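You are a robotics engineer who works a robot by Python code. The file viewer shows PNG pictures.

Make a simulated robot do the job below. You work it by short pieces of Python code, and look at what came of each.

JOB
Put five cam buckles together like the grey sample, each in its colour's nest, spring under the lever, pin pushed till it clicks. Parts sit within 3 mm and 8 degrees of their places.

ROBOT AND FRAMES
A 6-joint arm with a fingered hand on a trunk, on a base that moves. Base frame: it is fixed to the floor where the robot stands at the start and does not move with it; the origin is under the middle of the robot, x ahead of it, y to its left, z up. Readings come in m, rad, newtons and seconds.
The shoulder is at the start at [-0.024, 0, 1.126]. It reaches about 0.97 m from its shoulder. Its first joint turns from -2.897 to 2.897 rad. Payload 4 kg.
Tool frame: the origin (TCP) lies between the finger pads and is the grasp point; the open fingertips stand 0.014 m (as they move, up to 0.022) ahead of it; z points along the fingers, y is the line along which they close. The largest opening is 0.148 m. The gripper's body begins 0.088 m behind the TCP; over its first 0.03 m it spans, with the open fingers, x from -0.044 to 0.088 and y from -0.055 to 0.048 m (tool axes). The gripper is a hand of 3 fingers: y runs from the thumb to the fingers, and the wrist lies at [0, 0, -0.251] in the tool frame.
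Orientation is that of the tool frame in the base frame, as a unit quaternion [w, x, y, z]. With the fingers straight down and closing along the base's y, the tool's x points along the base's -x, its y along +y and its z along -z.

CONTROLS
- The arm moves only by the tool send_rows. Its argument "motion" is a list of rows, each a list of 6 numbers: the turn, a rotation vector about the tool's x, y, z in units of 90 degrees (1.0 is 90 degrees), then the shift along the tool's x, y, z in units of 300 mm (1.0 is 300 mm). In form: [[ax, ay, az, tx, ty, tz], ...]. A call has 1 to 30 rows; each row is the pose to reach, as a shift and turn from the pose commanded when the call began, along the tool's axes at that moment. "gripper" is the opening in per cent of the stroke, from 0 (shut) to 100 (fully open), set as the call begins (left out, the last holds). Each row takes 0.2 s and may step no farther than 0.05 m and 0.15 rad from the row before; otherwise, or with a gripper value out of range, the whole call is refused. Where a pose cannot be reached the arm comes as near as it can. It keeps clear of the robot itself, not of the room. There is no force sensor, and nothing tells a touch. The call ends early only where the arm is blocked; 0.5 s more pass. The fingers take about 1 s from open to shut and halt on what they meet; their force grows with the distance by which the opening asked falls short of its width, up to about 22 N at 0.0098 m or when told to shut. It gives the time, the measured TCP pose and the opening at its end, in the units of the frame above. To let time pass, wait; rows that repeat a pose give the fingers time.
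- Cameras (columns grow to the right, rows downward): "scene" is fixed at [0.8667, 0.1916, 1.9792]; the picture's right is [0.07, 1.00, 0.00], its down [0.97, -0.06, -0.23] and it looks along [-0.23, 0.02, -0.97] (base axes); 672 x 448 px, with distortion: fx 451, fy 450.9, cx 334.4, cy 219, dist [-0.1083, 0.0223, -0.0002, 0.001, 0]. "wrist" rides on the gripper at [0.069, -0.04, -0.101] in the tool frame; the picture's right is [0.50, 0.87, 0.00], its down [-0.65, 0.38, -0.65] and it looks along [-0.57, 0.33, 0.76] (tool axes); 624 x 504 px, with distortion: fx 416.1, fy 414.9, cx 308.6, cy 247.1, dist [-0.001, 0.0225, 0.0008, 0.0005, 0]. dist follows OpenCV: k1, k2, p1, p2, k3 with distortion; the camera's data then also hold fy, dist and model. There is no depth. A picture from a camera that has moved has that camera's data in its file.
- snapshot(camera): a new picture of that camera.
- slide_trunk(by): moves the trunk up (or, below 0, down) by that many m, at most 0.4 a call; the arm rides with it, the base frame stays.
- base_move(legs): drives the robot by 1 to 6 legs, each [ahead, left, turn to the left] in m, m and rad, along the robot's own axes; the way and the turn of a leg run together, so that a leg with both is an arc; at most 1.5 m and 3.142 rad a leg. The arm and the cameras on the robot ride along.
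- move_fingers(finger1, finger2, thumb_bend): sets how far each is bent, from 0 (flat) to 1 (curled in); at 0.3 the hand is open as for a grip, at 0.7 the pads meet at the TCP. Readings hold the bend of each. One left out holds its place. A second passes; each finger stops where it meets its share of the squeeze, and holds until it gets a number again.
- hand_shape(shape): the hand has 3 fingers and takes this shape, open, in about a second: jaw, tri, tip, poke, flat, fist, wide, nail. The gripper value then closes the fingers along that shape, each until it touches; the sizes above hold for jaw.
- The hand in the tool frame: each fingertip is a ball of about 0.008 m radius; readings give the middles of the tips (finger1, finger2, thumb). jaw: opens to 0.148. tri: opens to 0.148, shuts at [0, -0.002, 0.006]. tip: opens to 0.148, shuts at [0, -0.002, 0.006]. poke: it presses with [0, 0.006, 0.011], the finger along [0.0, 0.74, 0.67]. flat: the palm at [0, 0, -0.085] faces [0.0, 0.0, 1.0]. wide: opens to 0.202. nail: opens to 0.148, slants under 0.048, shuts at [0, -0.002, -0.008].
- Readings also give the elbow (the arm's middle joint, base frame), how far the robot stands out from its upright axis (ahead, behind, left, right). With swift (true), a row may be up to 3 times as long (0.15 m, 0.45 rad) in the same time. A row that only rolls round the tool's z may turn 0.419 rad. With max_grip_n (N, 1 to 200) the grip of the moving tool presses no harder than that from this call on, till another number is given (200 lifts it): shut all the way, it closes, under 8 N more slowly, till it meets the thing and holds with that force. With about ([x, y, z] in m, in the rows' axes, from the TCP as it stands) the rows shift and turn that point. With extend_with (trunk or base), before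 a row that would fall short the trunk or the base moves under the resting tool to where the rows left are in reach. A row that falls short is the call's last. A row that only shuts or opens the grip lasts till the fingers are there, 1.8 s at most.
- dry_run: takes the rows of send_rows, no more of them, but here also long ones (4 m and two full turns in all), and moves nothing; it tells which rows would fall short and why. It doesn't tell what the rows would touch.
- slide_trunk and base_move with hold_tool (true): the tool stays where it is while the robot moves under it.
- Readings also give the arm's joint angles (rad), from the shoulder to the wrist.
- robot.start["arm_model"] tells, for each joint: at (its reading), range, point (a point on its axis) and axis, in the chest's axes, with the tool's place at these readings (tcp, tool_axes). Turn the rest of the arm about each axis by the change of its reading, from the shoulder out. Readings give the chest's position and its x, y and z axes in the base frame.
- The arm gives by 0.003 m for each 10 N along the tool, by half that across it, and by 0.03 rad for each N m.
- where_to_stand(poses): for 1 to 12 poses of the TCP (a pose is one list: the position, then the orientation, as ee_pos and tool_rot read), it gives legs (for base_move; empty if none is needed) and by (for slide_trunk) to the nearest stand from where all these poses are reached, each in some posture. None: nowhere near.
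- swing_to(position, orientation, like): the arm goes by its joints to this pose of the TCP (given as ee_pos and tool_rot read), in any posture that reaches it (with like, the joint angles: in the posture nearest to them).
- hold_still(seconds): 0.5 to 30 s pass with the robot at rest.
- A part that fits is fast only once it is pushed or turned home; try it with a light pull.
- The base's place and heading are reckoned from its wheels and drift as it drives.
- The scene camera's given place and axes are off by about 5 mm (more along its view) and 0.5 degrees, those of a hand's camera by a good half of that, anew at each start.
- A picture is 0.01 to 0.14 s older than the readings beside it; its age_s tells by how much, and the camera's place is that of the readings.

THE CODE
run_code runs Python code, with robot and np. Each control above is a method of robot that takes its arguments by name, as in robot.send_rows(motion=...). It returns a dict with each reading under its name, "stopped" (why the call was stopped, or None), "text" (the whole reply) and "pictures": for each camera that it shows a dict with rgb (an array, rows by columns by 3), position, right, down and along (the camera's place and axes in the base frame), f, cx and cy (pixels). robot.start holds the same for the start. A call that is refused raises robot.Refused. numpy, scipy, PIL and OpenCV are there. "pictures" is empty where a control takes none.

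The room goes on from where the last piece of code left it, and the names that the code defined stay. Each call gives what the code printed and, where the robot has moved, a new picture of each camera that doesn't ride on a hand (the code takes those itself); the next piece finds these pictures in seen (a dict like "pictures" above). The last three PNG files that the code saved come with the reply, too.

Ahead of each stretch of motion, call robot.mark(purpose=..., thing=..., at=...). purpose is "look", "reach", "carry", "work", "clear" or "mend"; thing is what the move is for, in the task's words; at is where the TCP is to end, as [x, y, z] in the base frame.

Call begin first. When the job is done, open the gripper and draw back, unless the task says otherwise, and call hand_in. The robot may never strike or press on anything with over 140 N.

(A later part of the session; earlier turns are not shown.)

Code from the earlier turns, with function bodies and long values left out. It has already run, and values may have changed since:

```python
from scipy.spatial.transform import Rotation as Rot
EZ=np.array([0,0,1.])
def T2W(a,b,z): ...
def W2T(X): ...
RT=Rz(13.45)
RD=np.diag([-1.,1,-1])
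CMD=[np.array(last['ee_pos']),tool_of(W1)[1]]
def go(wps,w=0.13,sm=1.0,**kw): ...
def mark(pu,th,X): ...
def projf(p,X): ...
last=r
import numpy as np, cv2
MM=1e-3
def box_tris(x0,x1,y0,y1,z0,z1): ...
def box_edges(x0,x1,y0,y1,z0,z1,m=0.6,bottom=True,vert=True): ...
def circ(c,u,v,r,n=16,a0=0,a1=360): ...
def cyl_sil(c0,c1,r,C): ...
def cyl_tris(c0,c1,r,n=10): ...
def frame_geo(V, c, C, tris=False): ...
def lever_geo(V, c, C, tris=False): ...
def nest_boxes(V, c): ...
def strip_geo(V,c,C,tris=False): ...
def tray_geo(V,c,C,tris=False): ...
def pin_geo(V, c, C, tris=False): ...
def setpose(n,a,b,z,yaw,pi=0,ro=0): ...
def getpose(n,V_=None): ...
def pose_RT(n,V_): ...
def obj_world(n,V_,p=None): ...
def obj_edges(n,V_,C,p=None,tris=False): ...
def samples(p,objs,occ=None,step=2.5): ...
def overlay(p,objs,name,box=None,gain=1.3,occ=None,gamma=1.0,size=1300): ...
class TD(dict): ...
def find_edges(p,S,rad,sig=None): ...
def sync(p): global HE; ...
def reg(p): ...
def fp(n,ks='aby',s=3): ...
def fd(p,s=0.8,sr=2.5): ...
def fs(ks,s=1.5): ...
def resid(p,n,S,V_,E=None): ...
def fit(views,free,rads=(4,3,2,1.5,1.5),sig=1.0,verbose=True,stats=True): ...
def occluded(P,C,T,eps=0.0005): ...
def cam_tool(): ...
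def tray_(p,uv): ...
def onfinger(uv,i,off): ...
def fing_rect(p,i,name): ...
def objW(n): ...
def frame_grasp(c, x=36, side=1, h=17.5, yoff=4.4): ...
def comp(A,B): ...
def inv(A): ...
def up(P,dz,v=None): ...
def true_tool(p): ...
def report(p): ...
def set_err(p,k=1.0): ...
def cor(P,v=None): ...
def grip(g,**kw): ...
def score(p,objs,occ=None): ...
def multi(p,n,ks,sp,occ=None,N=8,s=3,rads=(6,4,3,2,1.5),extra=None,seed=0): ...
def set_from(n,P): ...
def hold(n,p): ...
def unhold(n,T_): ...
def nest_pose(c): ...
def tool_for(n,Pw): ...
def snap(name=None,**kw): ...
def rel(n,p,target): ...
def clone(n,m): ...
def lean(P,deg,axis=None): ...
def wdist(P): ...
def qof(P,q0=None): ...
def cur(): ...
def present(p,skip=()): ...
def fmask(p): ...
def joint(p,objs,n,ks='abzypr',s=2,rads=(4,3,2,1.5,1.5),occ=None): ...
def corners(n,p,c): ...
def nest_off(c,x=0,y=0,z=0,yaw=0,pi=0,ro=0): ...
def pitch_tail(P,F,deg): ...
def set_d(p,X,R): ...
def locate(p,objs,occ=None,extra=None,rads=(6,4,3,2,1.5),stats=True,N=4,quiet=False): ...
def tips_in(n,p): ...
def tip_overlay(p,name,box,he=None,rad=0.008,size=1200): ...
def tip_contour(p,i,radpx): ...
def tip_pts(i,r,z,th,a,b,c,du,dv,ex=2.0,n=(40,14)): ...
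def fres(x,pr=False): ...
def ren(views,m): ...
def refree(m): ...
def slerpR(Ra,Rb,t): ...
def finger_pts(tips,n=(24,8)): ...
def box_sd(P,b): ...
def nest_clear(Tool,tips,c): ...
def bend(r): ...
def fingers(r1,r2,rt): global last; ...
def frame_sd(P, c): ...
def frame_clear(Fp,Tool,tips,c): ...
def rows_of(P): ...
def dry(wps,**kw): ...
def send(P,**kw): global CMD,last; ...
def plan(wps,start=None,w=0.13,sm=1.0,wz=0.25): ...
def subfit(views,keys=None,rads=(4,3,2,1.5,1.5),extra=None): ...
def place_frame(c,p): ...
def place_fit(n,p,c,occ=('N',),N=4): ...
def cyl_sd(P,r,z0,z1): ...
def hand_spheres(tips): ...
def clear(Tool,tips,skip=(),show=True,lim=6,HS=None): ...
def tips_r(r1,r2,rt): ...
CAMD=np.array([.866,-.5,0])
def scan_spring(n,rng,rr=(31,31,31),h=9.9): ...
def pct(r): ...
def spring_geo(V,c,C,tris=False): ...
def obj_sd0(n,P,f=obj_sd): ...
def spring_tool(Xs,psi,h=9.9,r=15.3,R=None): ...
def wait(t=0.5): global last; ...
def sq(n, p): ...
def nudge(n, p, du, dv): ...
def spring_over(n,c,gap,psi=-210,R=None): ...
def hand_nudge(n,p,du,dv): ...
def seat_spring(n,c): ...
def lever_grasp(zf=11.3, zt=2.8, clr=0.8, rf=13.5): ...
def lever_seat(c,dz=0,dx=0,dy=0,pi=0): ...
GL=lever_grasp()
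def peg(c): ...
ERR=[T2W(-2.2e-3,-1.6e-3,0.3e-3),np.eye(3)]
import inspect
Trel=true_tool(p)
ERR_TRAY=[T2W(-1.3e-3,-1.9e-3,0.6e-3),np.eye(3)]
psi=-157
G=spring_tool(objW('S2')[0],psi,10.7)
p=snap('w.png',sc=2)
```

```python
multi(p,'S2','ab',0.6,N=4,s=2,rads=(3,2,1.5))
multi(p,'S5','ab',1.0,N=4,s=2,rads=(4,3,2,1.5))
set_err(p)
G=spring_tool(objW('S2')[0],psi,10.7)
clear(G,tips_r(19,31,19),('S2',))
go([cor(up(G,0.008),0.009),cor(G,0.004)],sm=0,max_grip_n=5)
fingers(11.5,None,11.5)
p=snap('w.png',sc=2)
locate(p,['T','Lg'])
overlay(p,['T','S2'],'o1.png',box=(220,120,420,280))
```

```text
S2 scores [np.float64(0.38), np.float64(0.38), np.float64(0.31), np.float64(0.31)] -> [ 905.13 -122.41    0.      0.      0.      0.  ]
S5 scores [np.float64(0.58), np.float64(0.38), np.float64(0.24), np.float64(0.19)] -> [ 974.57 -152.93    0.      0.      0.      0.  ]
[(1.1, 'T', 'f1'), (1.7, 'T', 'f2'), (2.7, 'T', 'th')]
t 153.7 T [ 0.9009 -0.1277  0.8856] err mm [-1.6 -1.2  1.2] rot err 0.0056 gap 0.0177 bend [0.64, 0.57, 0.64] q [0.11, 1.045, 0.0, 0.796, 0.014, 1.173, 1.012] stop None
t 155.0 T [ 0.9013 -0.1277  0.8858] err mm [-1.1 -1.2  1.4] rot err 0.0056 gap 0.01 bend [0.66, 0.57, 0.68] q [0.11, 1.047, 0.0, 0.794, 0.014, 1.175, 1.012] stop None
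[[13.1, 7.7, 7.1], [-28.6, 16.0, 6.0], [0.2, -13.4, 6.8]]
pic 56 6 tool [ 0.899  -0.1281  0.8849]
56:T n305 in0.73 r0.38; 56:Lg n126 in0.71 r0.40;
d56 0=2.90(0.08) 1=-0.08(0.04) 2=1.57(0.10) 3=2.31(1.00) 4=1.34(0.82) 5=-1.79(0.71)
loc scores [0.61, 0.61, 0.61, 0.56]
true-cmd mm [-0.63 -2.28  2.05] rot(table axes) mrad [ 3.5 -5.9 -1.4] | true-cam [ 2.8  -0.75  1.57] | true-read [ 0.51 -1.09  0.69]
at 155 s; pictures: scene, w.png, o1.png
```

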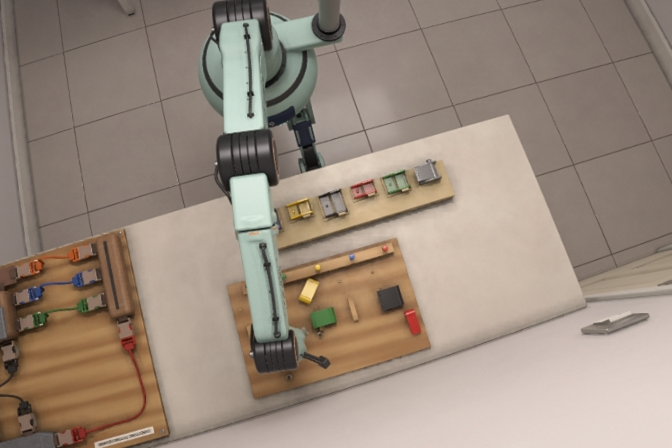

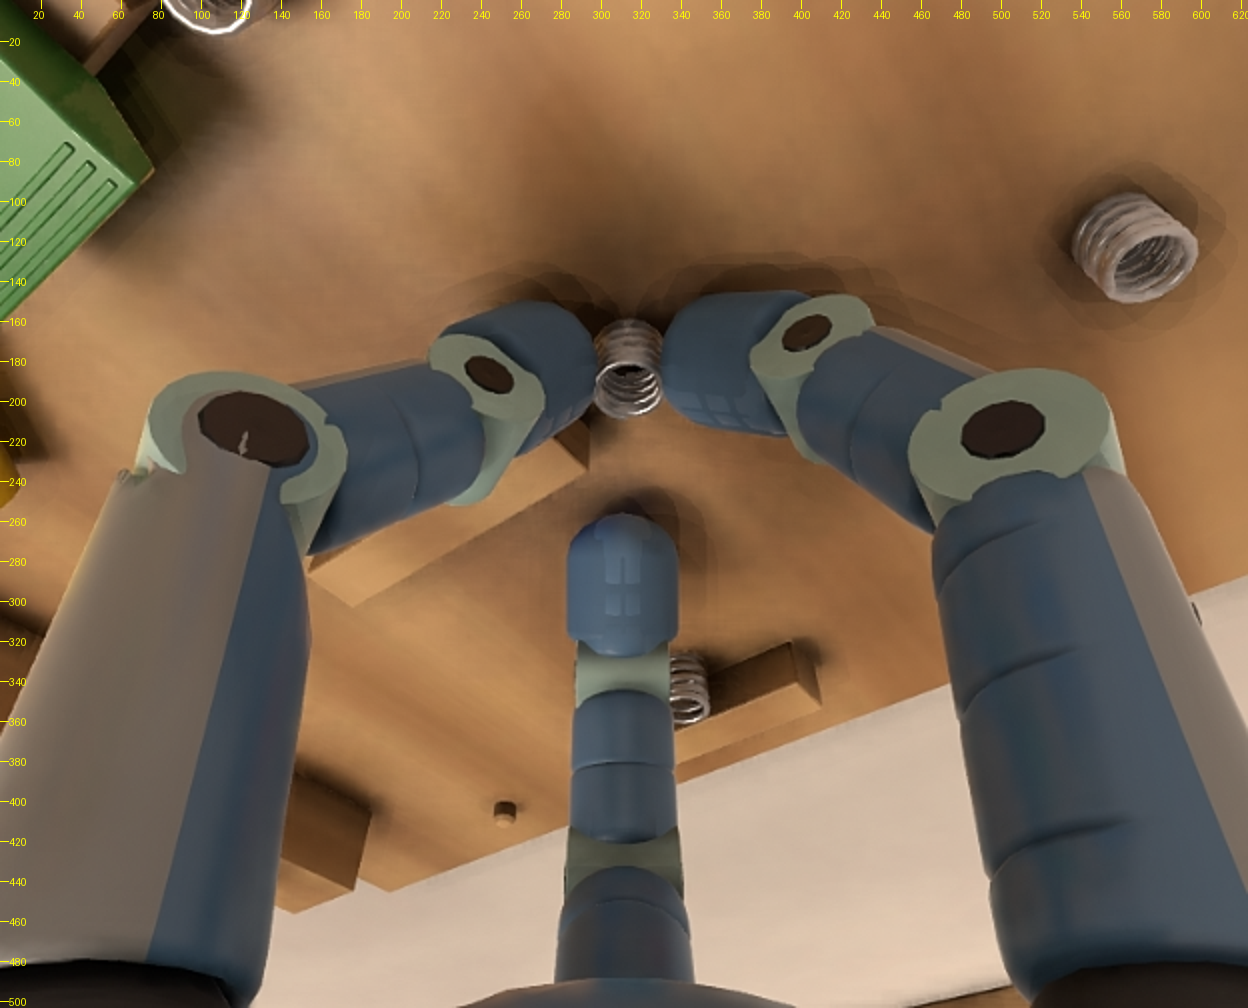

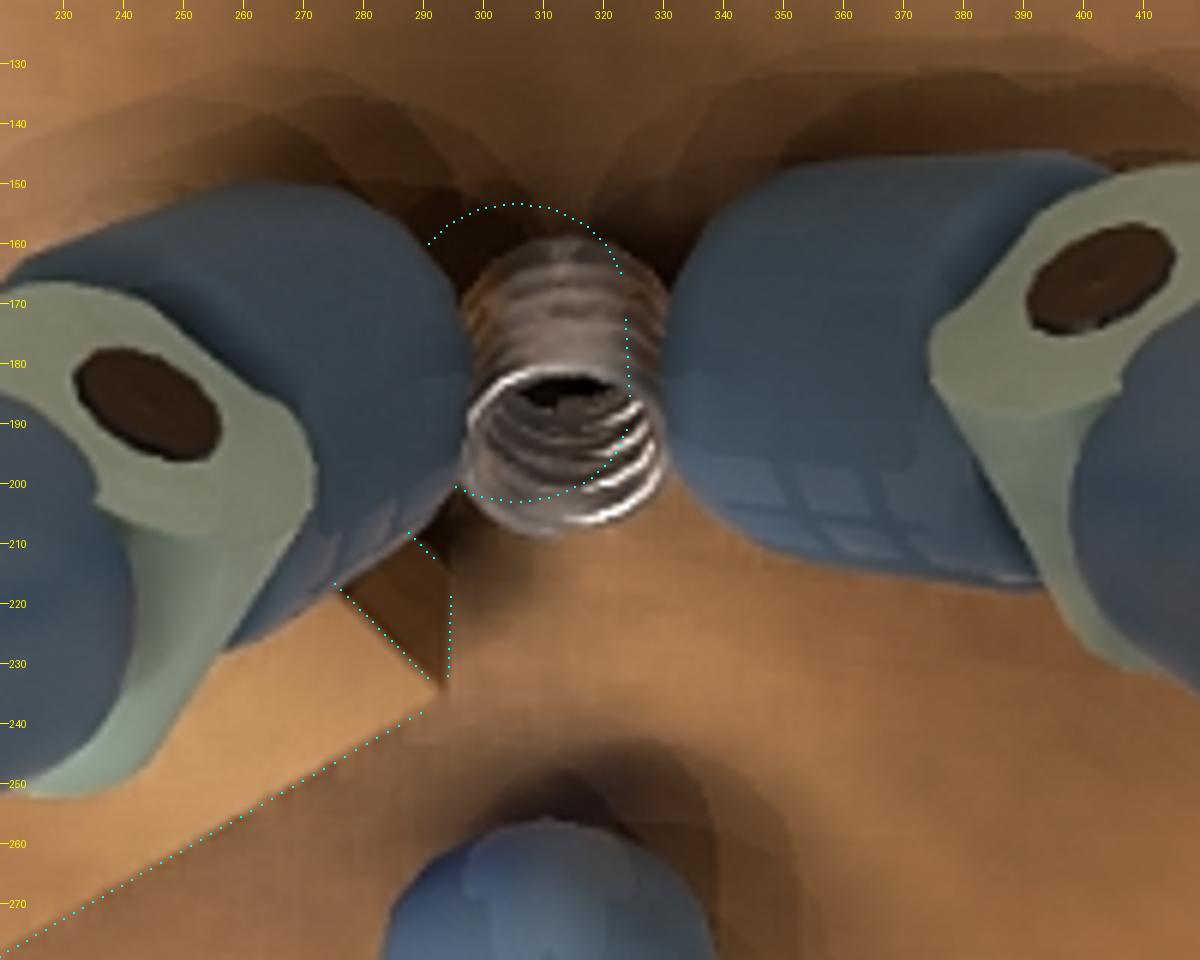

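```python
nudge('S2',p,7.8,5.5)
multi(p,'S2','ab',0.3,N=3,s=0.5,rads=(2,1.5))
overlay(p,['S2'],'o1.png',box=(260,130,370,240))
hold('S2',p);print(getpose('S2').round(2), getpose('S4'))
S=spring_over('S2','g',11)
print(W2T(S[0]),qof(S),wdist(S))
print(W2T(peg('g')))
Sf=spring_over('S2','g',3)
clear(Sf,np.array(last['fingertips']))
```

```text
S2 scores [np.float64(0.49), np.float64(0.4), np.float64(0.4)] -> [ 906.11 -125.42    0.      0.      0.      0.  ]
[  5.27  -1.42  17.14  22.98   0.04 179.82] [ 603.4911 -115.5012  894.5518    0.        0.        0.    ]
[0.5928 0.2225 0.9229] (array([-0.63,  0.41,  0.  ,  2.01, -0.13,  0.62,  2.79]), np.float64(0.0)) 0.4505
[0.5981 0.2211 0.8947]
[(0.5, 'Fg', 'th'), (2.4, 'N', 'f1'), (4.0, 'Fr', 'f1'), (4.3, 'Fg', 'f1'), (5.4, 'Fr', 'f1k')]
at 155 s; pictures: o1.png
```

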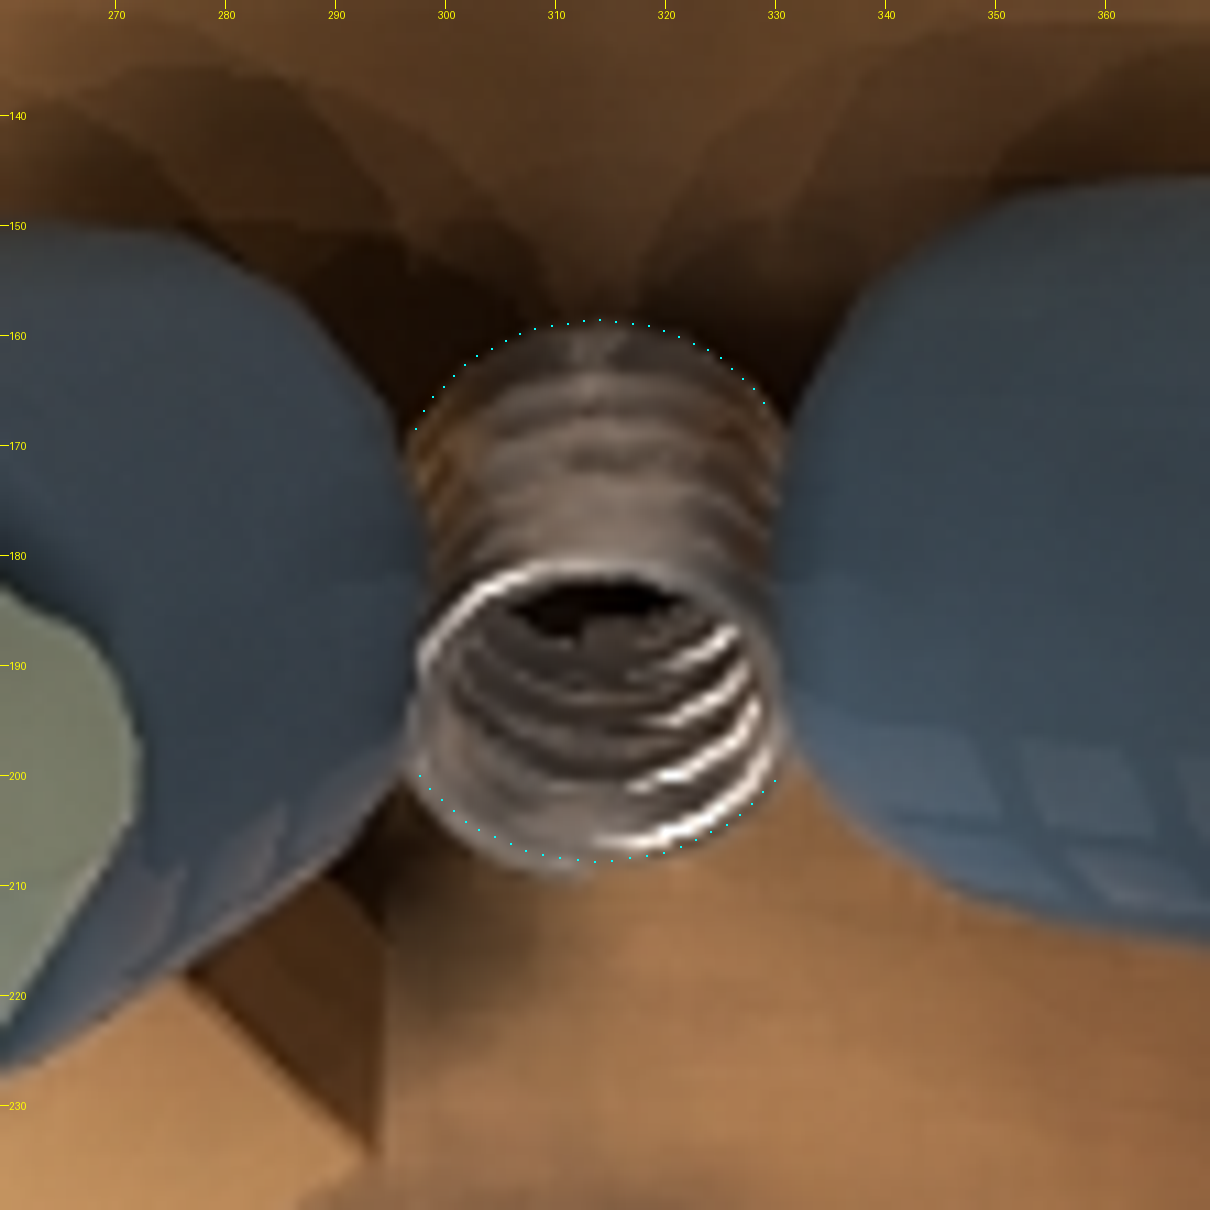

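```python
def carry_wps(P1,via,lift=0.024,v_end=0.02):
    # lift straight, pass the via points while turning, end at P1
    X0,R0=CMD;pts=[X0+EZ*lift]+list(via)+[P1[0]]
    d=np.r_[0,np.cumsum(np.linalg.norm(np.diff(pts,axis=0),axis=1))];f=d/d[-2]
    return [(pts[0],R0,0.008)]+[(x,slerpR(R0,P1[1],min(1,k))) for x,k in zip(pts[1:-1],f[1:-1])]+[(P1[0],P1[1],v_end)]
ERR_L=[T2W(-1.7e-3,-0.4e-3,-0.3e-3),np.eye(3)]
ERR_R=[T2W(-1.7e-3,-1.6e-3,0.4e-3),np.eye(3)]
ERR[0],ERR[1]=ERR_L
S=cor(spring_over('S2','g',11))
mark('carry','spring',spring_over('S2','g',3)[0])
go(carry_wps(S,[T2W(0.86,-0.075,0.955),T2W(0.72,0.10,0.968),S[0]+EZ*0.028+T2W(0.01,-0.008,0)],v_end=0.012))
p=snap('w.png',sc=2)
locate(p,['Fg','N','Fr','Fs'],['S2'])
overlay(p,['Fg','S2','N'],'o1.png',box=(190,80,430,300))
rel('S2',p,(peg('g'),np.eye(3)))
```

```text
t 159.3 T [0.5928 0.2227 0.9204] err mm [-1.7 -0.2 -2.8] rot err 0.0061 gap 0.0088 bend [0.65, 0.57, 0.69] q [-0.634, 0.414, 0.0, 2.011, -0.145, 0.616, 2.798] stop None
pic 57 6 tool [0.5926 0.2208 0.9226]
57:Fg n217 in0.76 r0.40; 57:N n664 in0.67 r0.40; 57:Fr n189 in0.84 r0.30; 57:Fs n251 in0.29 r0.57;
d57 0=0.22(0.04) 1=1.66(0.04) 2=-0.21(0.07) 3=-0.05(0.96) 4=2.28(1.14) 5=-0.47(0.47)
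loc scores [0.54, 0.53, 0.53, 0.48]
true-cmd mm [-1.27 -0.59 -0.78] rot(table axes) mrad [-6.5 -5.8 -0.7] | true-cam [ 0.6   1.57 -0.21] | true-read [ 0.44 -0.42  1.99]
S2 vs place: xyz mm [ 0.58 -0.17 10.56] yaw,pitch,roll [-39.57  -0.54  -0.14]
at 159 s; pictures: scene, w.png, o1.png
```

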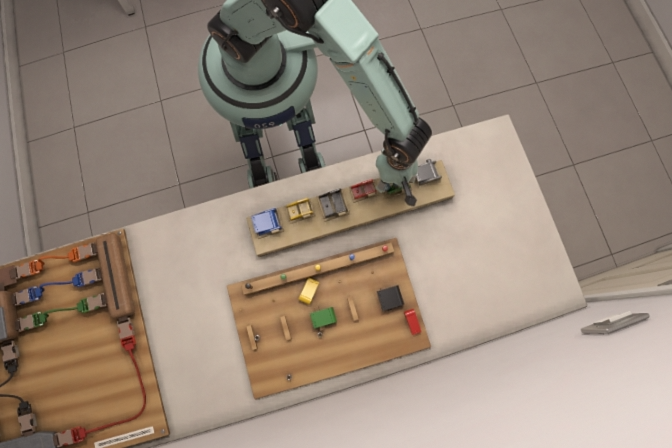

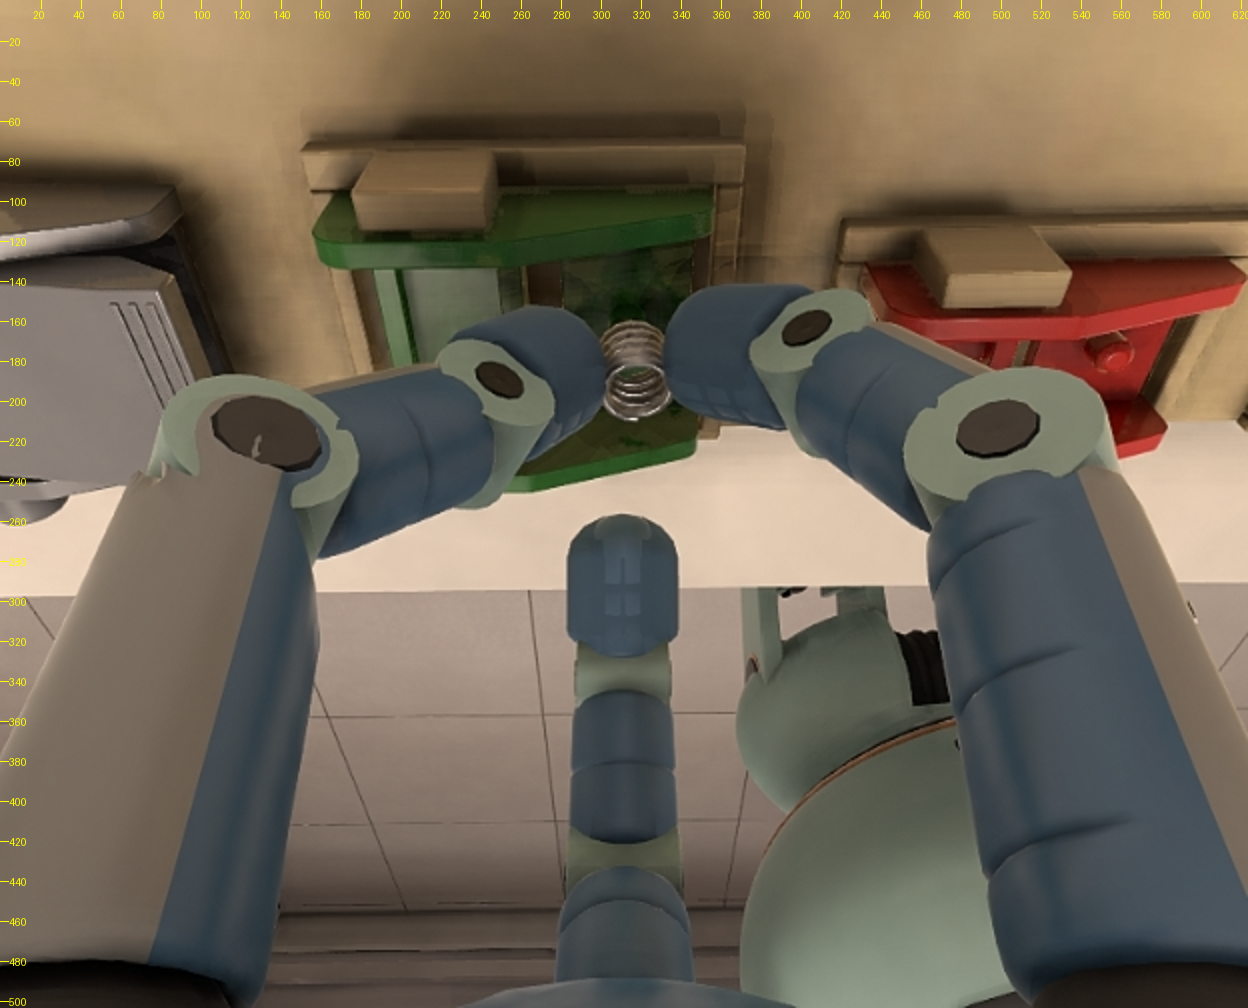

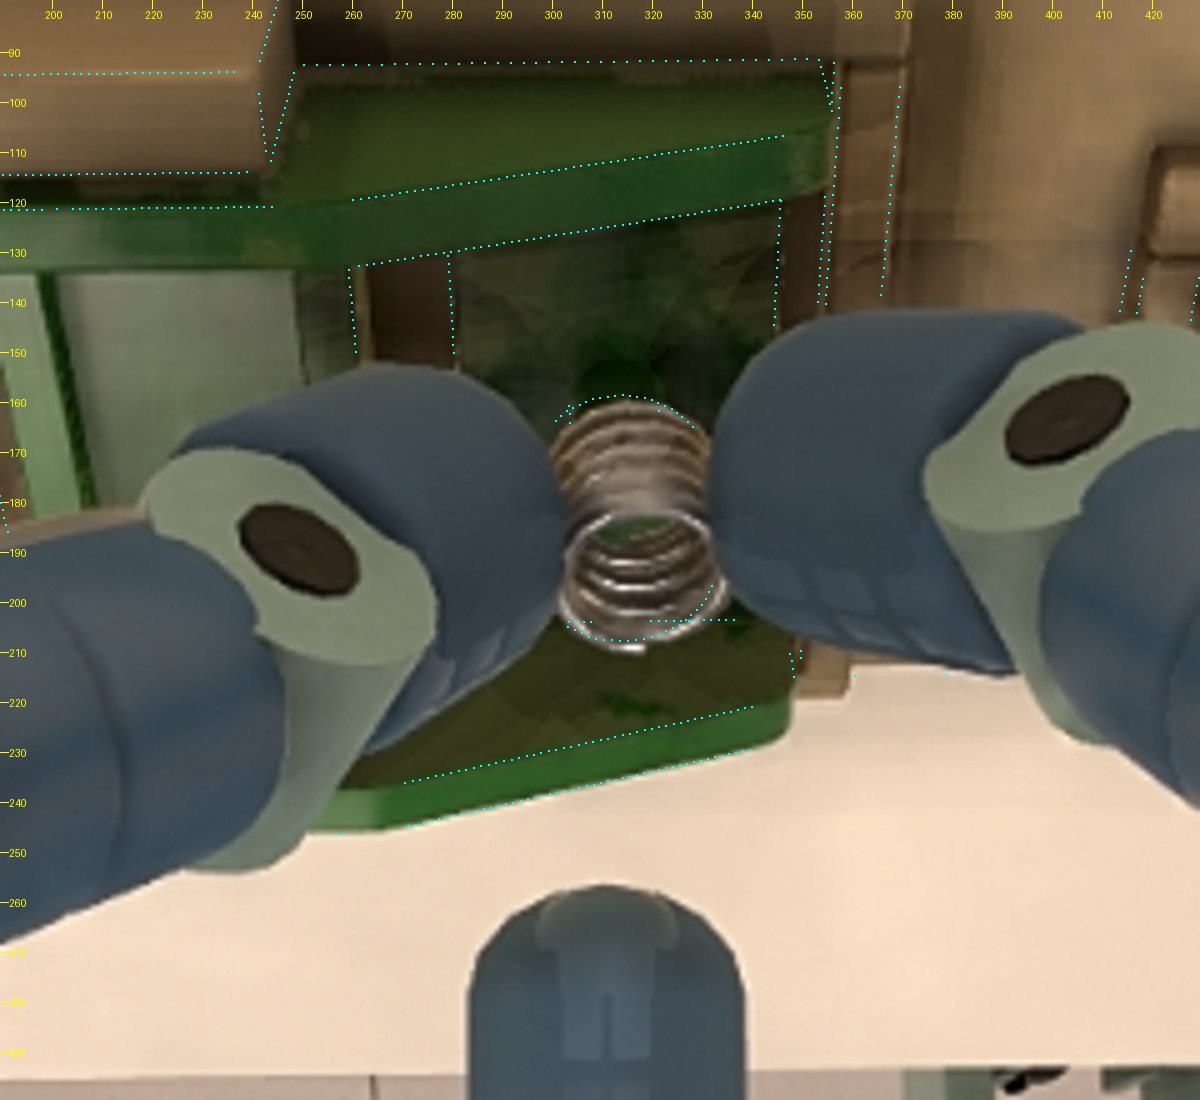

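```python
hand_nudge('S2',p,2.8,1.2)
locate(p,['Fg','N','Fr'],['S2'],extra={**fp('Fg','aby',0.7),**fp('Fr','aby',0.7)})
rel('S2',p,(peg('g'),RT))
print(projf(p,peg('g')),projf(p,peg('g')+EZ*0.007))
overlay(p,['Fg','S2','N','Fr'],'o1.png',box=(140,60,624,260),gamma=0.7)
overlay(p,['Fg','S2'],'o2.png',box=(260,120,370,230),gamma=0.6)
```

```text
57:Fg n216 in0.88 r0.29; 57:N n683 in0.72 r0.37; 57:Fr n186 in0.87 r0.29;
Fg a=598.24(0.05) b=236.79(0.08) y=90.34(0.12)
Fr a=592.48(0.05) b=152.46(0.08) y=90.53(0.10)
d57 0=0.17(0.04) 1=1.57(0.04) 2=-0.55(0.08) 3=1.67(1.01) 4=-1.10(1.24) 5=0.63(0.54)
loc scores [0.66, 0.66, 0.66, 0.61]
true-cmd mm [-1.34 -0.66 -1.11] rot(table axes) mrad [-3.3 -3.7 -1.8] | true-cam [ 0.53  1.49 -0.55] | true-read [ 0.37 -0.49  1.65]
S2 vs place: xyz mm [-0.34 -0.95 10.21] yaw,pitch,roll [-53.08  -0.32  -0.12]
[[313.1131 158.3763]] [[313.4495 168.705 ]]
at 159 s; pictures: o1.png, o2.png
```

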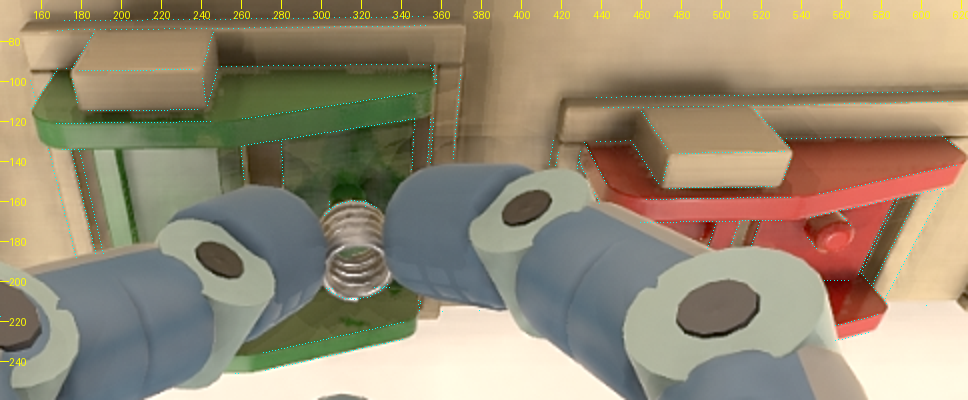

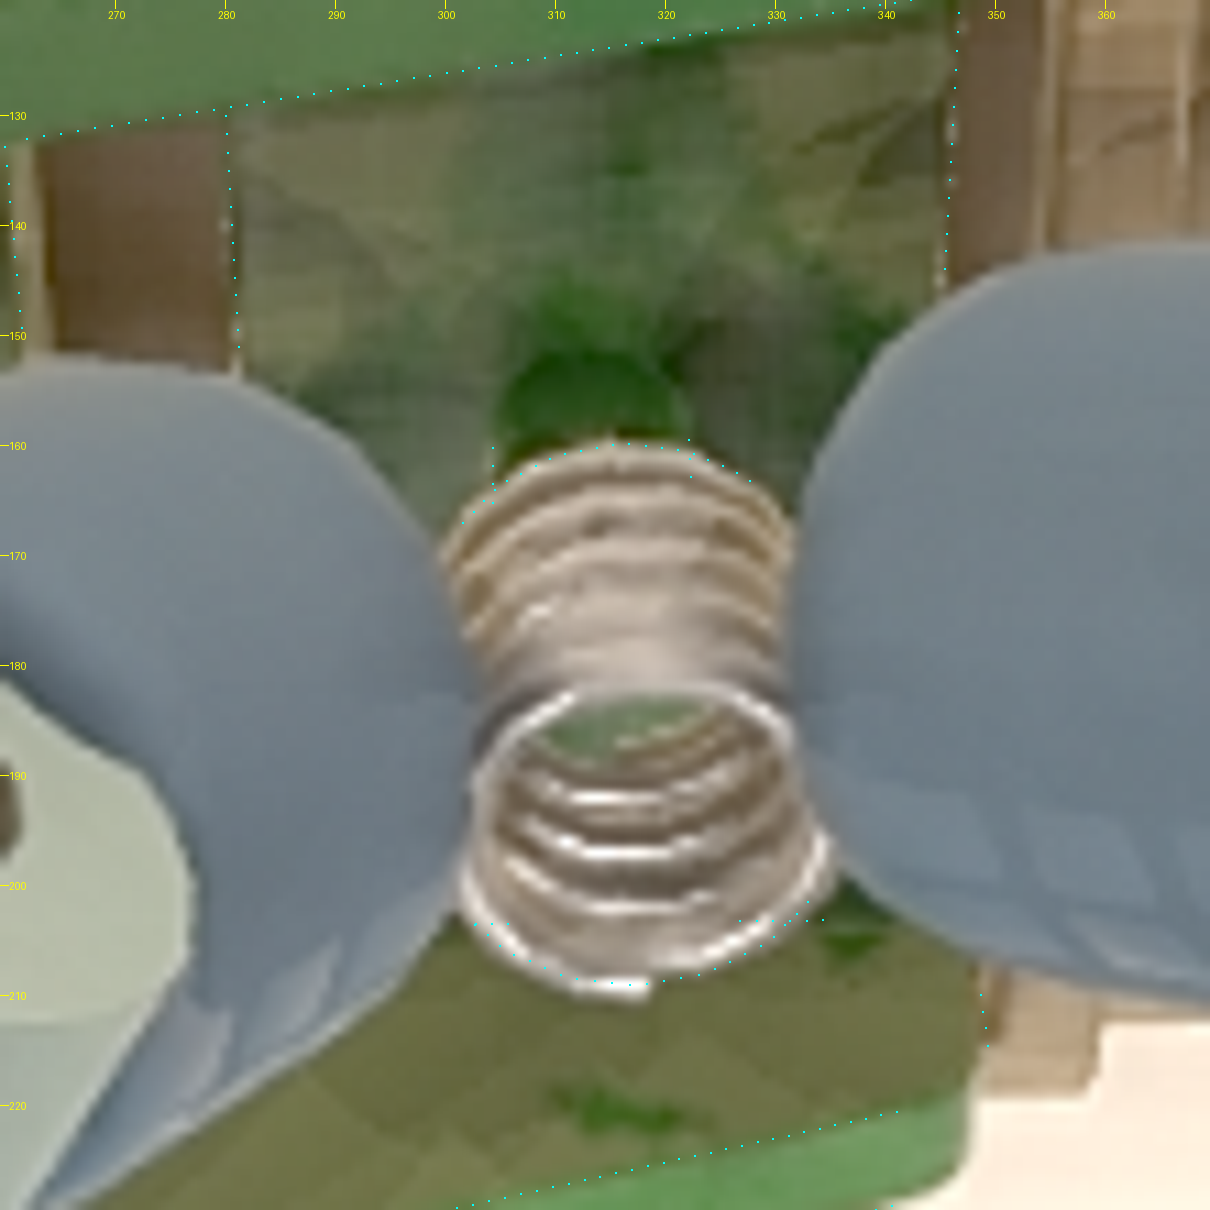

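```python
set_err(p)
go([cor(spring_over('S2','g',8.5),0.002),cor(spring_over('S2','g',3.0),0.003)],sm=0)
p=snap('w.png',sc=2)
locate(p,['Fg','N','Fr'],['S2'])
rel('S2',p,(peg('g'),RT))
overlay(p,['Fg','S2'],'o2.png',box=(240,110,390,250),gamma=0.6)
```

```text
t 160.3 T [0.5941 0.2227 0.9146] err mm [-0.8 -1.1 -1.4] rot err 0.0103 gap 0.0088 bend [0.65, 0.57, 0.69] q [-0.632, 0.428, 0.0, 2.012, -0.147, 0.599, 2.8] stop None
pic 58 6 tool [0.5927 0.2216 0.9151]
58:Fg n239 in0.95 r0.30; 58:N n666 in0.69 r0.39; 58:Fr n154 in0.88 r0.27;
d58 0=0.31(0.04) 1=1.16(0.03) 2=-0.21(0.07) 3=0.63(0.89) 4=-1.33(1.08) 5=1.22(0.51)
loc scores [0.64, 0.64, 0.64, 0.63]
true-cmd mm [-1.56 -1.08 -1.1 ] rot(table axes) mrad [-5.8 -8.2 -3. ] | true-cam [ 0.57  1.06 -0.21] | true-read [-0.79 -0.02  0.27]
S2 vs place: xyz mm [-0.14 -0.47  3.04] yaw,pitch,roll [-53.05  -0.31  -0.06]
at 160 s; pictures: scene, w.png, o2.png
```

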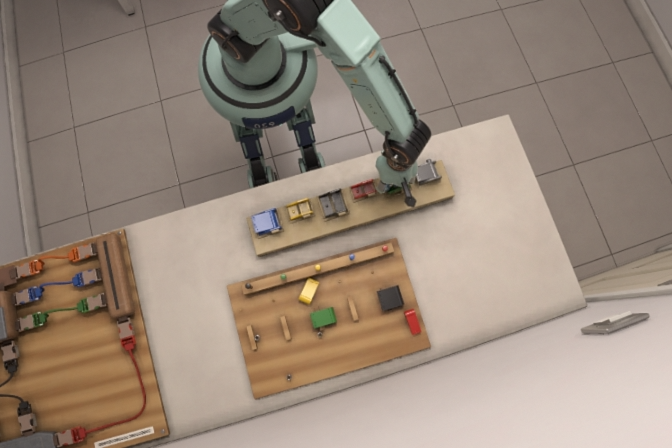

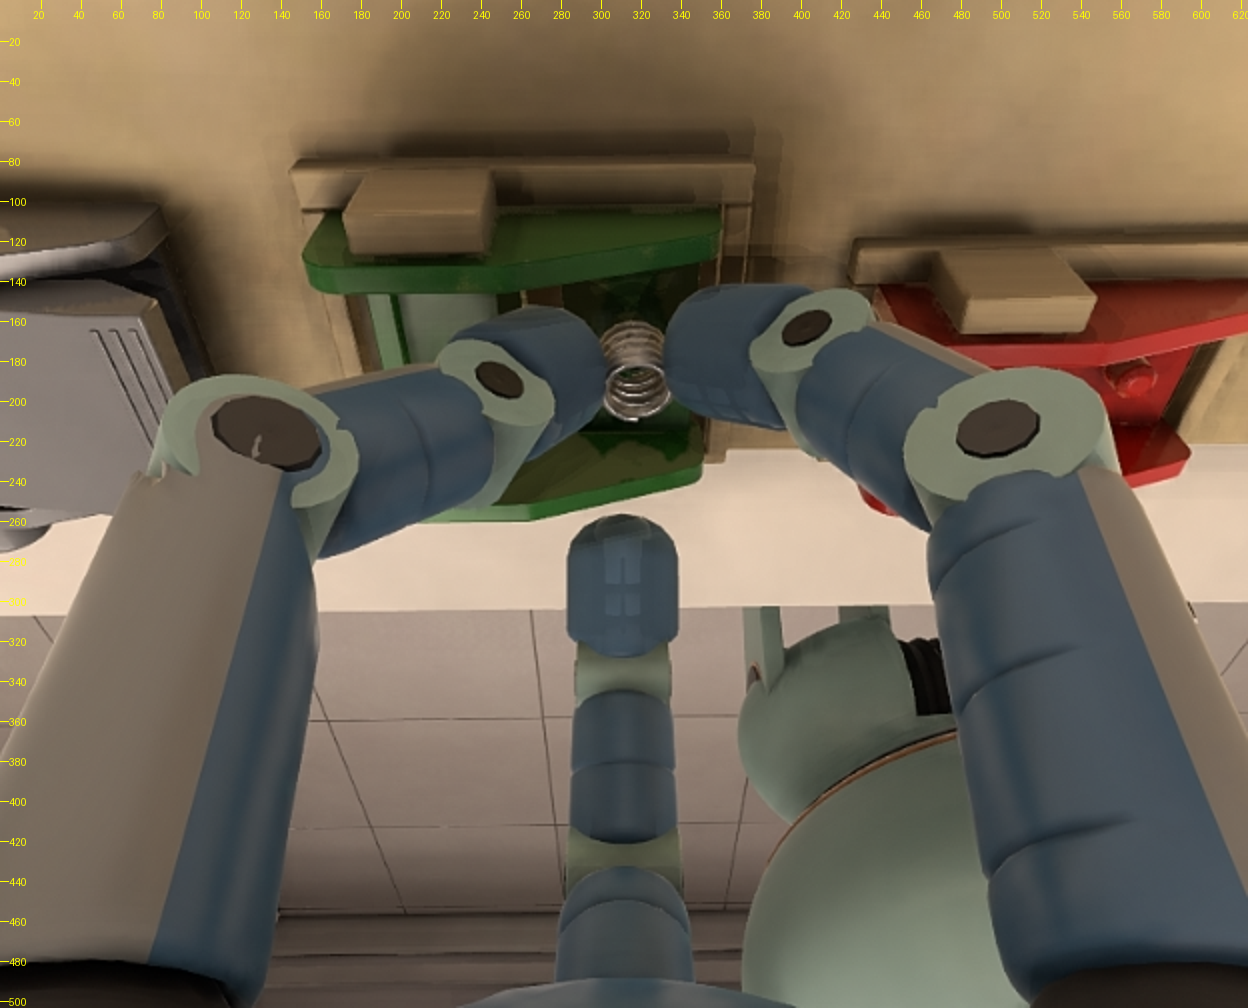

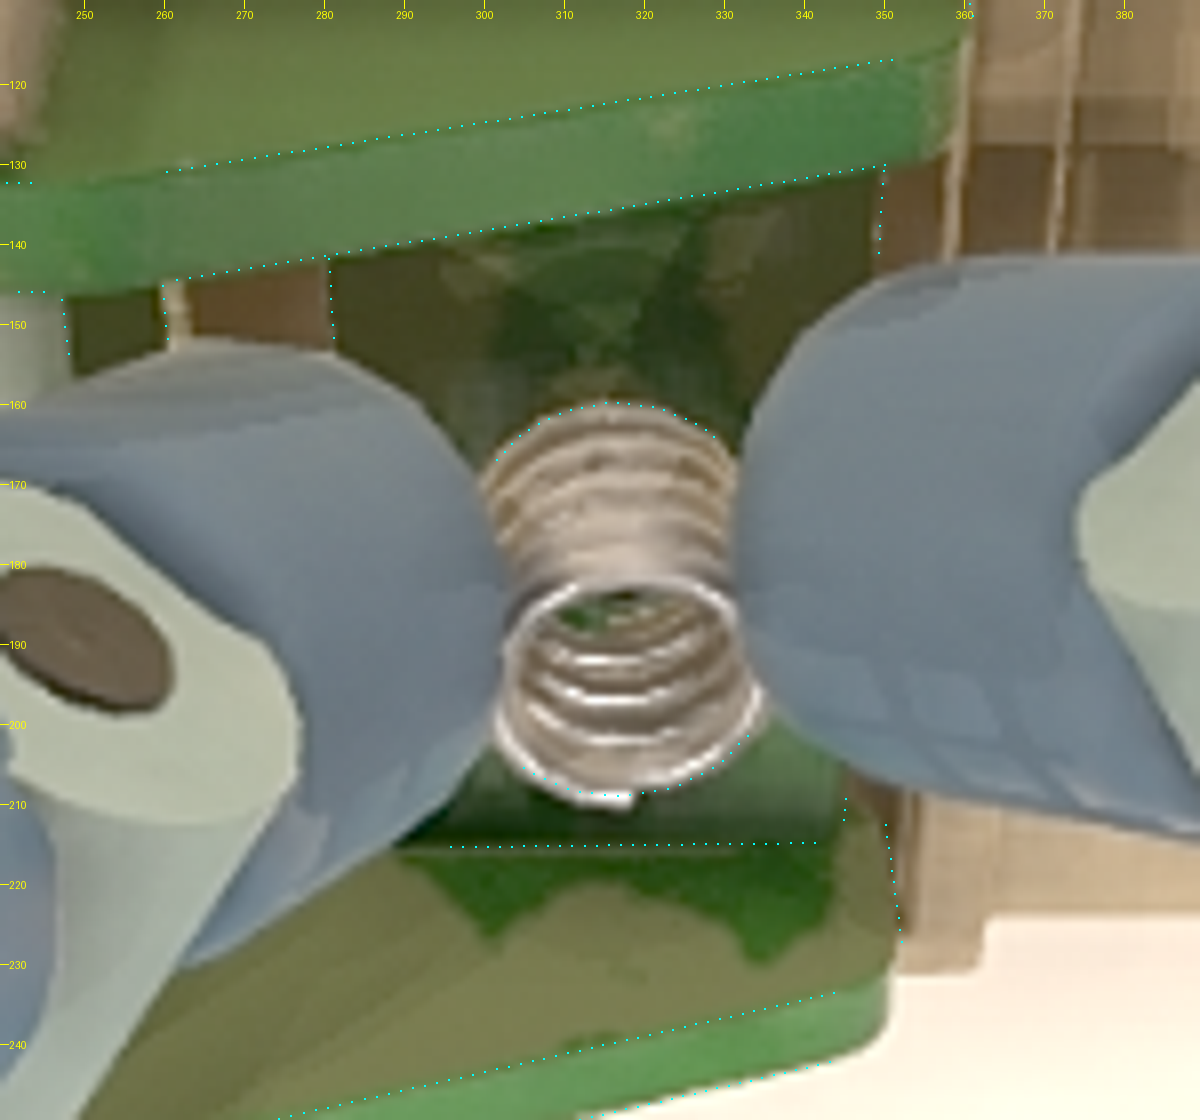

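```python
mark('clear','spring',CMD[0]+EZ*0.03)
fingers(19,None,17.5)
go([up(CMD,0.010,0.005),up(CMD,0.030,0.012)],sm=0,max_grip_n=30)
seat_spring('S2','g')
p=snap('w.png',sc=2)
locate(p,['Fg','N','Fr'],['S2'])
overlay(p,['Fg','S2'],'o2.png',box=(240,70,390,210),gamma=0.6)
G=comp(objW('Lg'),GL)
print(qof(G),wdist(G))
clear(G,tips_r(13.5,13.5,71.4),())
clear(tool_for('Lg',lever_seat('g',0)) if False else comp(lever_seat('g',0.5),GL),tips_r(13.5,13.5,60),('Lg',))
```

```text
t 161.6 T [0.594  0.2226 0.9146] err mm [-0.9 -1.1 -1.4] rot err 0.0103 gap 0.0153 bend [0.65, 0.57, 0.64] q [-0.632, 0.428, 0.0, 2.012, -0.147, 0.6, 2.8] stop None
[[14.5, 7.3, 7.1], [-28.6, 16.0, 6.0], [-0.5, -18.0, 5.8]]
t 162.9 T [0.594  0.2226 0.9439] err mm [-0.9 -1.2 -2.1] rot err 0.006 gap 0.0183 bend [0.64, 0.57, 0.64] q [-0.635, 0.37, 0.0, 1.995, -0.122, 0.677, 2.777] stop None
pic 59 6 tool [0.5934 0.2231 0.9459]
59:Fg n215 in0.86 r0.32; 59:N n736 in0.82 r0.34; 59:Fr n198 in0.87 r0.31;
d59 0=-0.22(0.07) 1=0.19(0.05) 2=-0.46(0.09) 3=1.56(0.94) 4=-1.15(1.26) 5=0.38(0.47)
loc scores [0.7, 0.69, 0.69, 0.69]
true-cmd mm [-1.65 -0.47 -0.5 ] rot(table axes) mrad [-2.  -0.5 -2.6] | true-cam [-0.17  0.23 -0.46] | true-read [-0.73  0.76  1.57]
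(array([-0.02,  0.87,  0.  ,  1.14, -0.13,  1.  ,  1.63]), np.float64(0.0)) 0.6472
[(0.8, 'Lg', 'f1'), (0.8, 'Lg', 'f2'), (3.6, 'Lg', 'th'), (4.7, 'T', 'th')]
[(0.7, 'Fr', 'f2'), (1.2, 'Fr', 'f1'), (2.1, 'Fg', 'th')]
at 163 s; pictures: scene, w.png, o2.png
```

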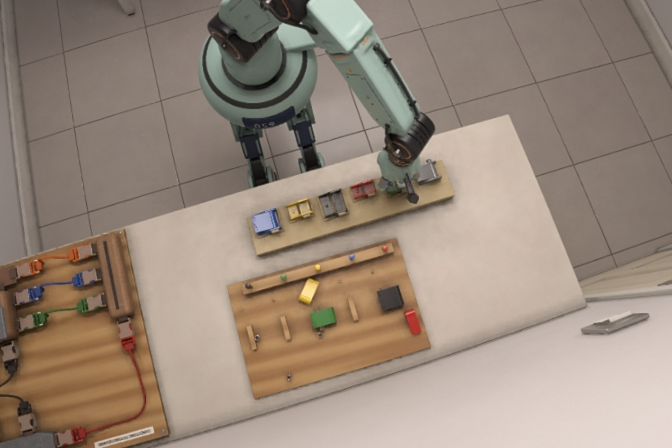

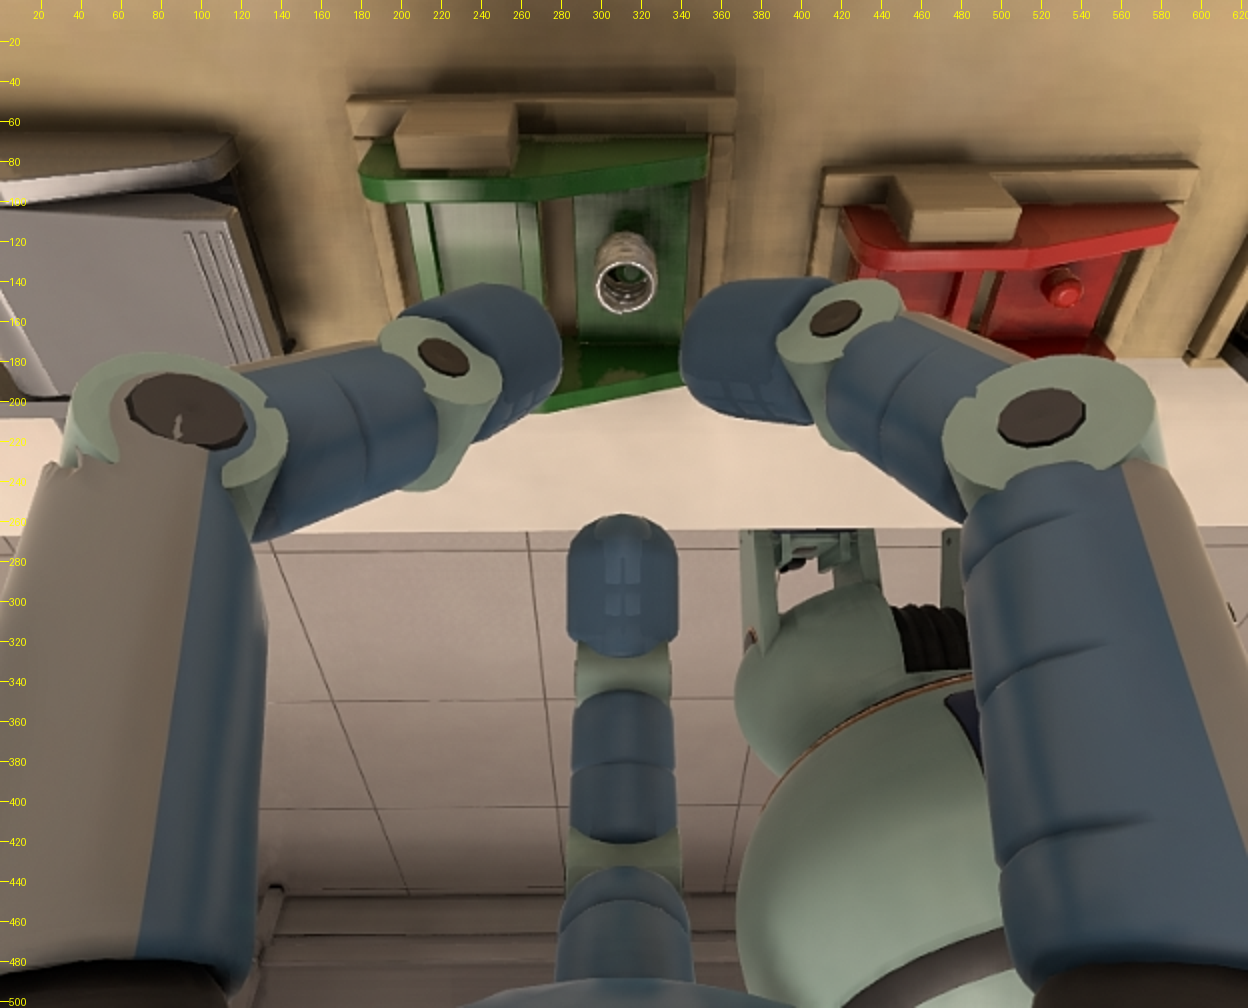

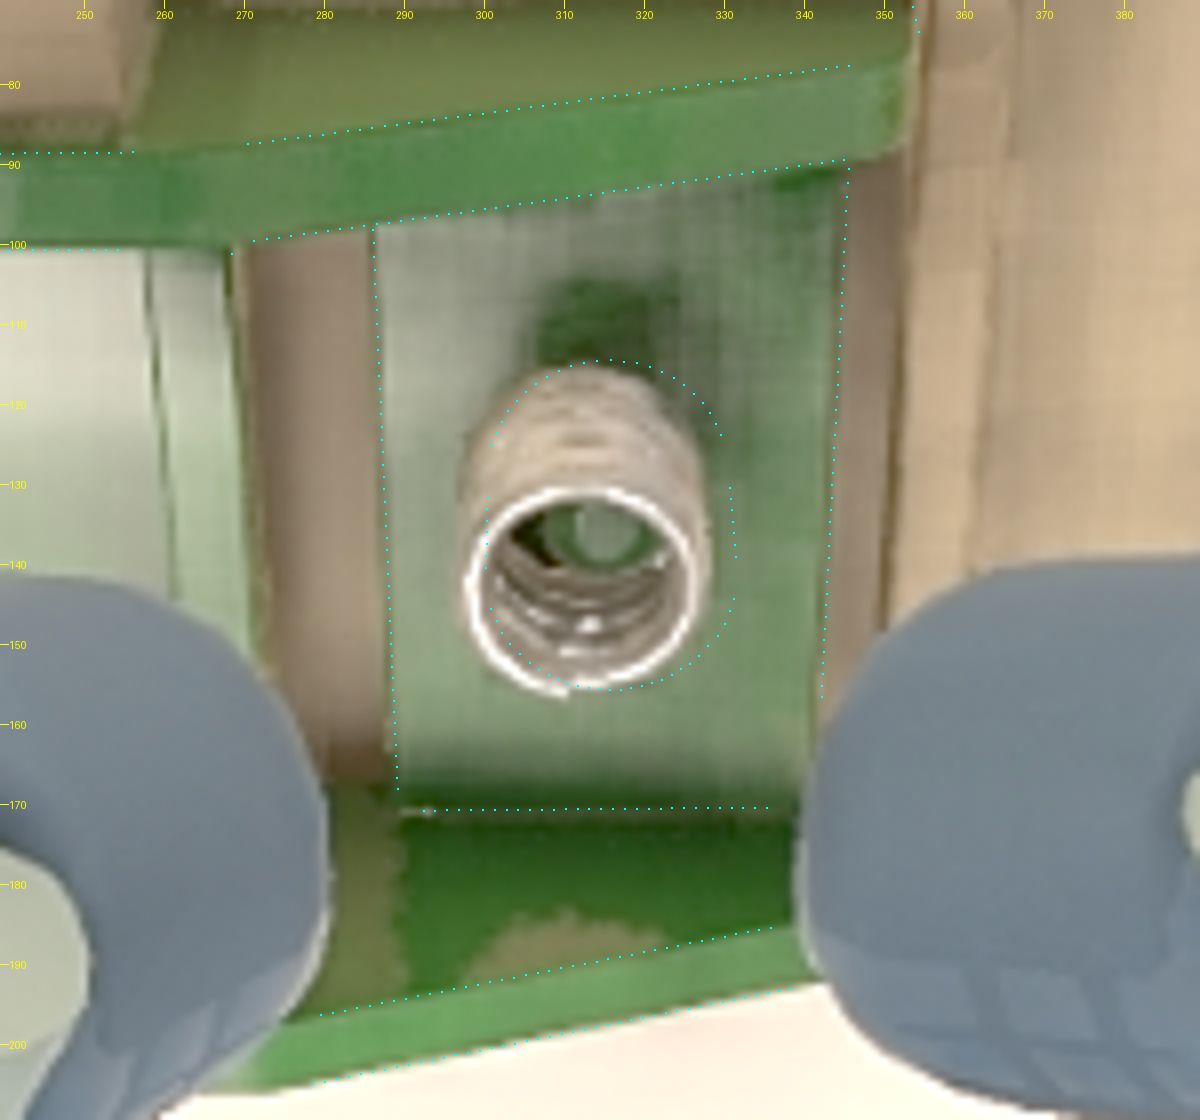

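```python
nudge('S2',p,-2.9,0.3)
def held_guess(GLx):
    # the lever slides toward the tail as the thumb closes (as measured on the blue one)
    return (GLx[0]+np.array([4.6,0,0])*MM,GLx[1])
print(comp(inv(GL),(np.zeros(3),np.eye(3)))[0]/MM, inv(held_guess(GL))[0]/MM)
tipsH=np.array([[11.6,9.5,6],[-11.6,9.5,6],[0,-60.3,5.7]])*MM
tipsO=np.array([[19.9,11.7,6],[-19.9,11.7,6],[0,-65.1,6]])*MM
for zt in [2.8,4.2]:
    GLx=lever_grasp(zt=zt)
    for pi in [0,4,7]:
        T_=comp(lever_seat('g',0.5,pi=pi),held_guess(GLx))
        print(zt,pi);clear(T_,tipsH,('Lg',));clear(T_,tipsO,('Lg',))
```

```text
[  0.     -51.7207  10.5681] [  0.     -47.1516  11.1001]
2.8 0
[(2.4, 'Fr', 'f2'), (2.5, 'Fr', 'f1'), (3.4, 'Fg', 'th'), (5.5, 'Ls', 'th'), (5.5, 'Ls', 'thk')]
[(0.4, 'Fr', 'f2'), (2.1, 'Ls', 'thk'), (2.4, 'Ls', 'th'), (4.7, 'Fg', 'th'), (5.8, 'N', 'th')]
2.8 4
[(2.5, 'Fg', 'th'), (3.8, 'Ls', 'thk'), (4.4, 'Ls', 'th'), (4.9, 'Fr', 'f1'), (5.0, 'Fr', 'f2'), (5.1, 'N', 'th')]
[(0.5, 'Ls', 'thk'), (1.6, 'Ls', 'th'), (2.4, 'Fr', 'f2'), (3.8, 'Fg', 'th'), (4.4, 'N', 'th')]
2.8 7
[(1.9, 'Fg', 'th'), (2.6, 'Ls', 'thk'), (3.3, 'Ls', 'th'), (4.2, 'N', 'th')]
[(-0.7, 'Ls', 'thk'), (0.4, 'Ls', 'th'), (3.1, 'Fg', 'th'), (3.2, 'N', 'th'), (5.1, 'Fr', 'f2')]
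4.2 0
[(2.3, 'Fr', 'f2'), (2.6, 'Fr', 'f1'), (4.6, 'Fg', 'th'), (5.6, 'Ls', 'th'), (5.8, 'Ls', 'thk')]
[(0.4, 'Fr', 'f2'), (2.3, 'Ls', 'thk'), (2.4, 'Ls', 'th'), (5.9, 'Fg', 'th')]
4.2 4
[(3.7, 'Fg', 'th'), (4.0, 'Ls', 'thk'), (4.4, 'Ls', 'th'), (4.9, 'Fr', 'f1'), (5.0, 'Fr', 'f2')]
[(0.6, 'Ls', 'thk'), (1.5, 'Ls', 'th'), (2.4, 'Fr', 'f2'), (5.0, 'Fg', 'th'), (5.8, 'N', 'th')]
4.2 7
[(2.7, 'Ls', 'thk'), (3.0, 'Fg', 'th'), (3.6, 'Ls', 'th'), (5.5, 'N', 'th')]
[(-0.6, 'Ls', 'thk'), (0.9, 'Ls', 'th'), (4.3, 'Fg', 'th'), (4.7, 'N', 'th'), (5.1, 'Fr', 'f2')]
at 163 s; pictures: none, as the robot has not moved
```

```python
ERR[0],ERR[1]=ERR_TRAY
G=comp(objW('Lg'),GL)
mark('reach','green lever',G[0])
fingers(13.5,13.5,68)
R0=CMD[1]
go([(T2W(0.68,0.14,0.972),slerpR(R0,G[1],0.3)),(T2W(0.79,0.01,0.968),slerpR(R0,G[1],0.75)),cor(up(G,0.024),0.025)])
p=snap('w.png',sc=2)
locate(p,['T','Lg','Ly'])
overlay(p,['T','S3','Lg','Ly'],'o1.png',box=(0,0,624,504))
```

```text
t 163.8 T [0.5938 0.2225 0.9438] err mm [-1.  -1.3 -2.2] rot err 0.006 gap 0.0591 bend [0.67, 0.66, 0.44] q [-0.635, 0.37, 0.0, 1.995, -0.122, 0.679, 2.777] stop None
[[11.9, 7.2, 6.8], [-12.3, 7.0, 6.2], [-0.5, -66.2, 6.6]]
t 166.8 T [ 0.8641 -0.0644  0.9162] err mm [-0.6 -1.  -1.4] rot err 0.0064 gap 0.0631 bend [0.67, 0.67, 0.39] q [-0.021, 0.829, 0.0, 1.145, -0.133, 1.033, 1.627] stop None
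pic 60 6 tool [ 0.8621 -0.0652  0.9198]
60:T n350 in0.87 r0.27; 60:Lg n264 in0.84 r0.36; 60:Ly n198 in0.86 r0.29;
d60 0=1.30(0.04) 1=-0.78(0.04) 2=-1.34(0.09) 3=0.72(0.61) 4=-0.11(0.71) 5=-2.67(0.47)
loc scores [0.72, 0.72, 0.72, 0.49]
true-cmd mm [-1.59 -2.99  0.84] rot(table axes) mrad [-0.7 -6.2  0.6] | true-cam [ 1.09 -1.07 -1.34] | true-read [-0.99 -1.95  2.28]
at 167 s; pictures: scene, w.png, o1.png
```

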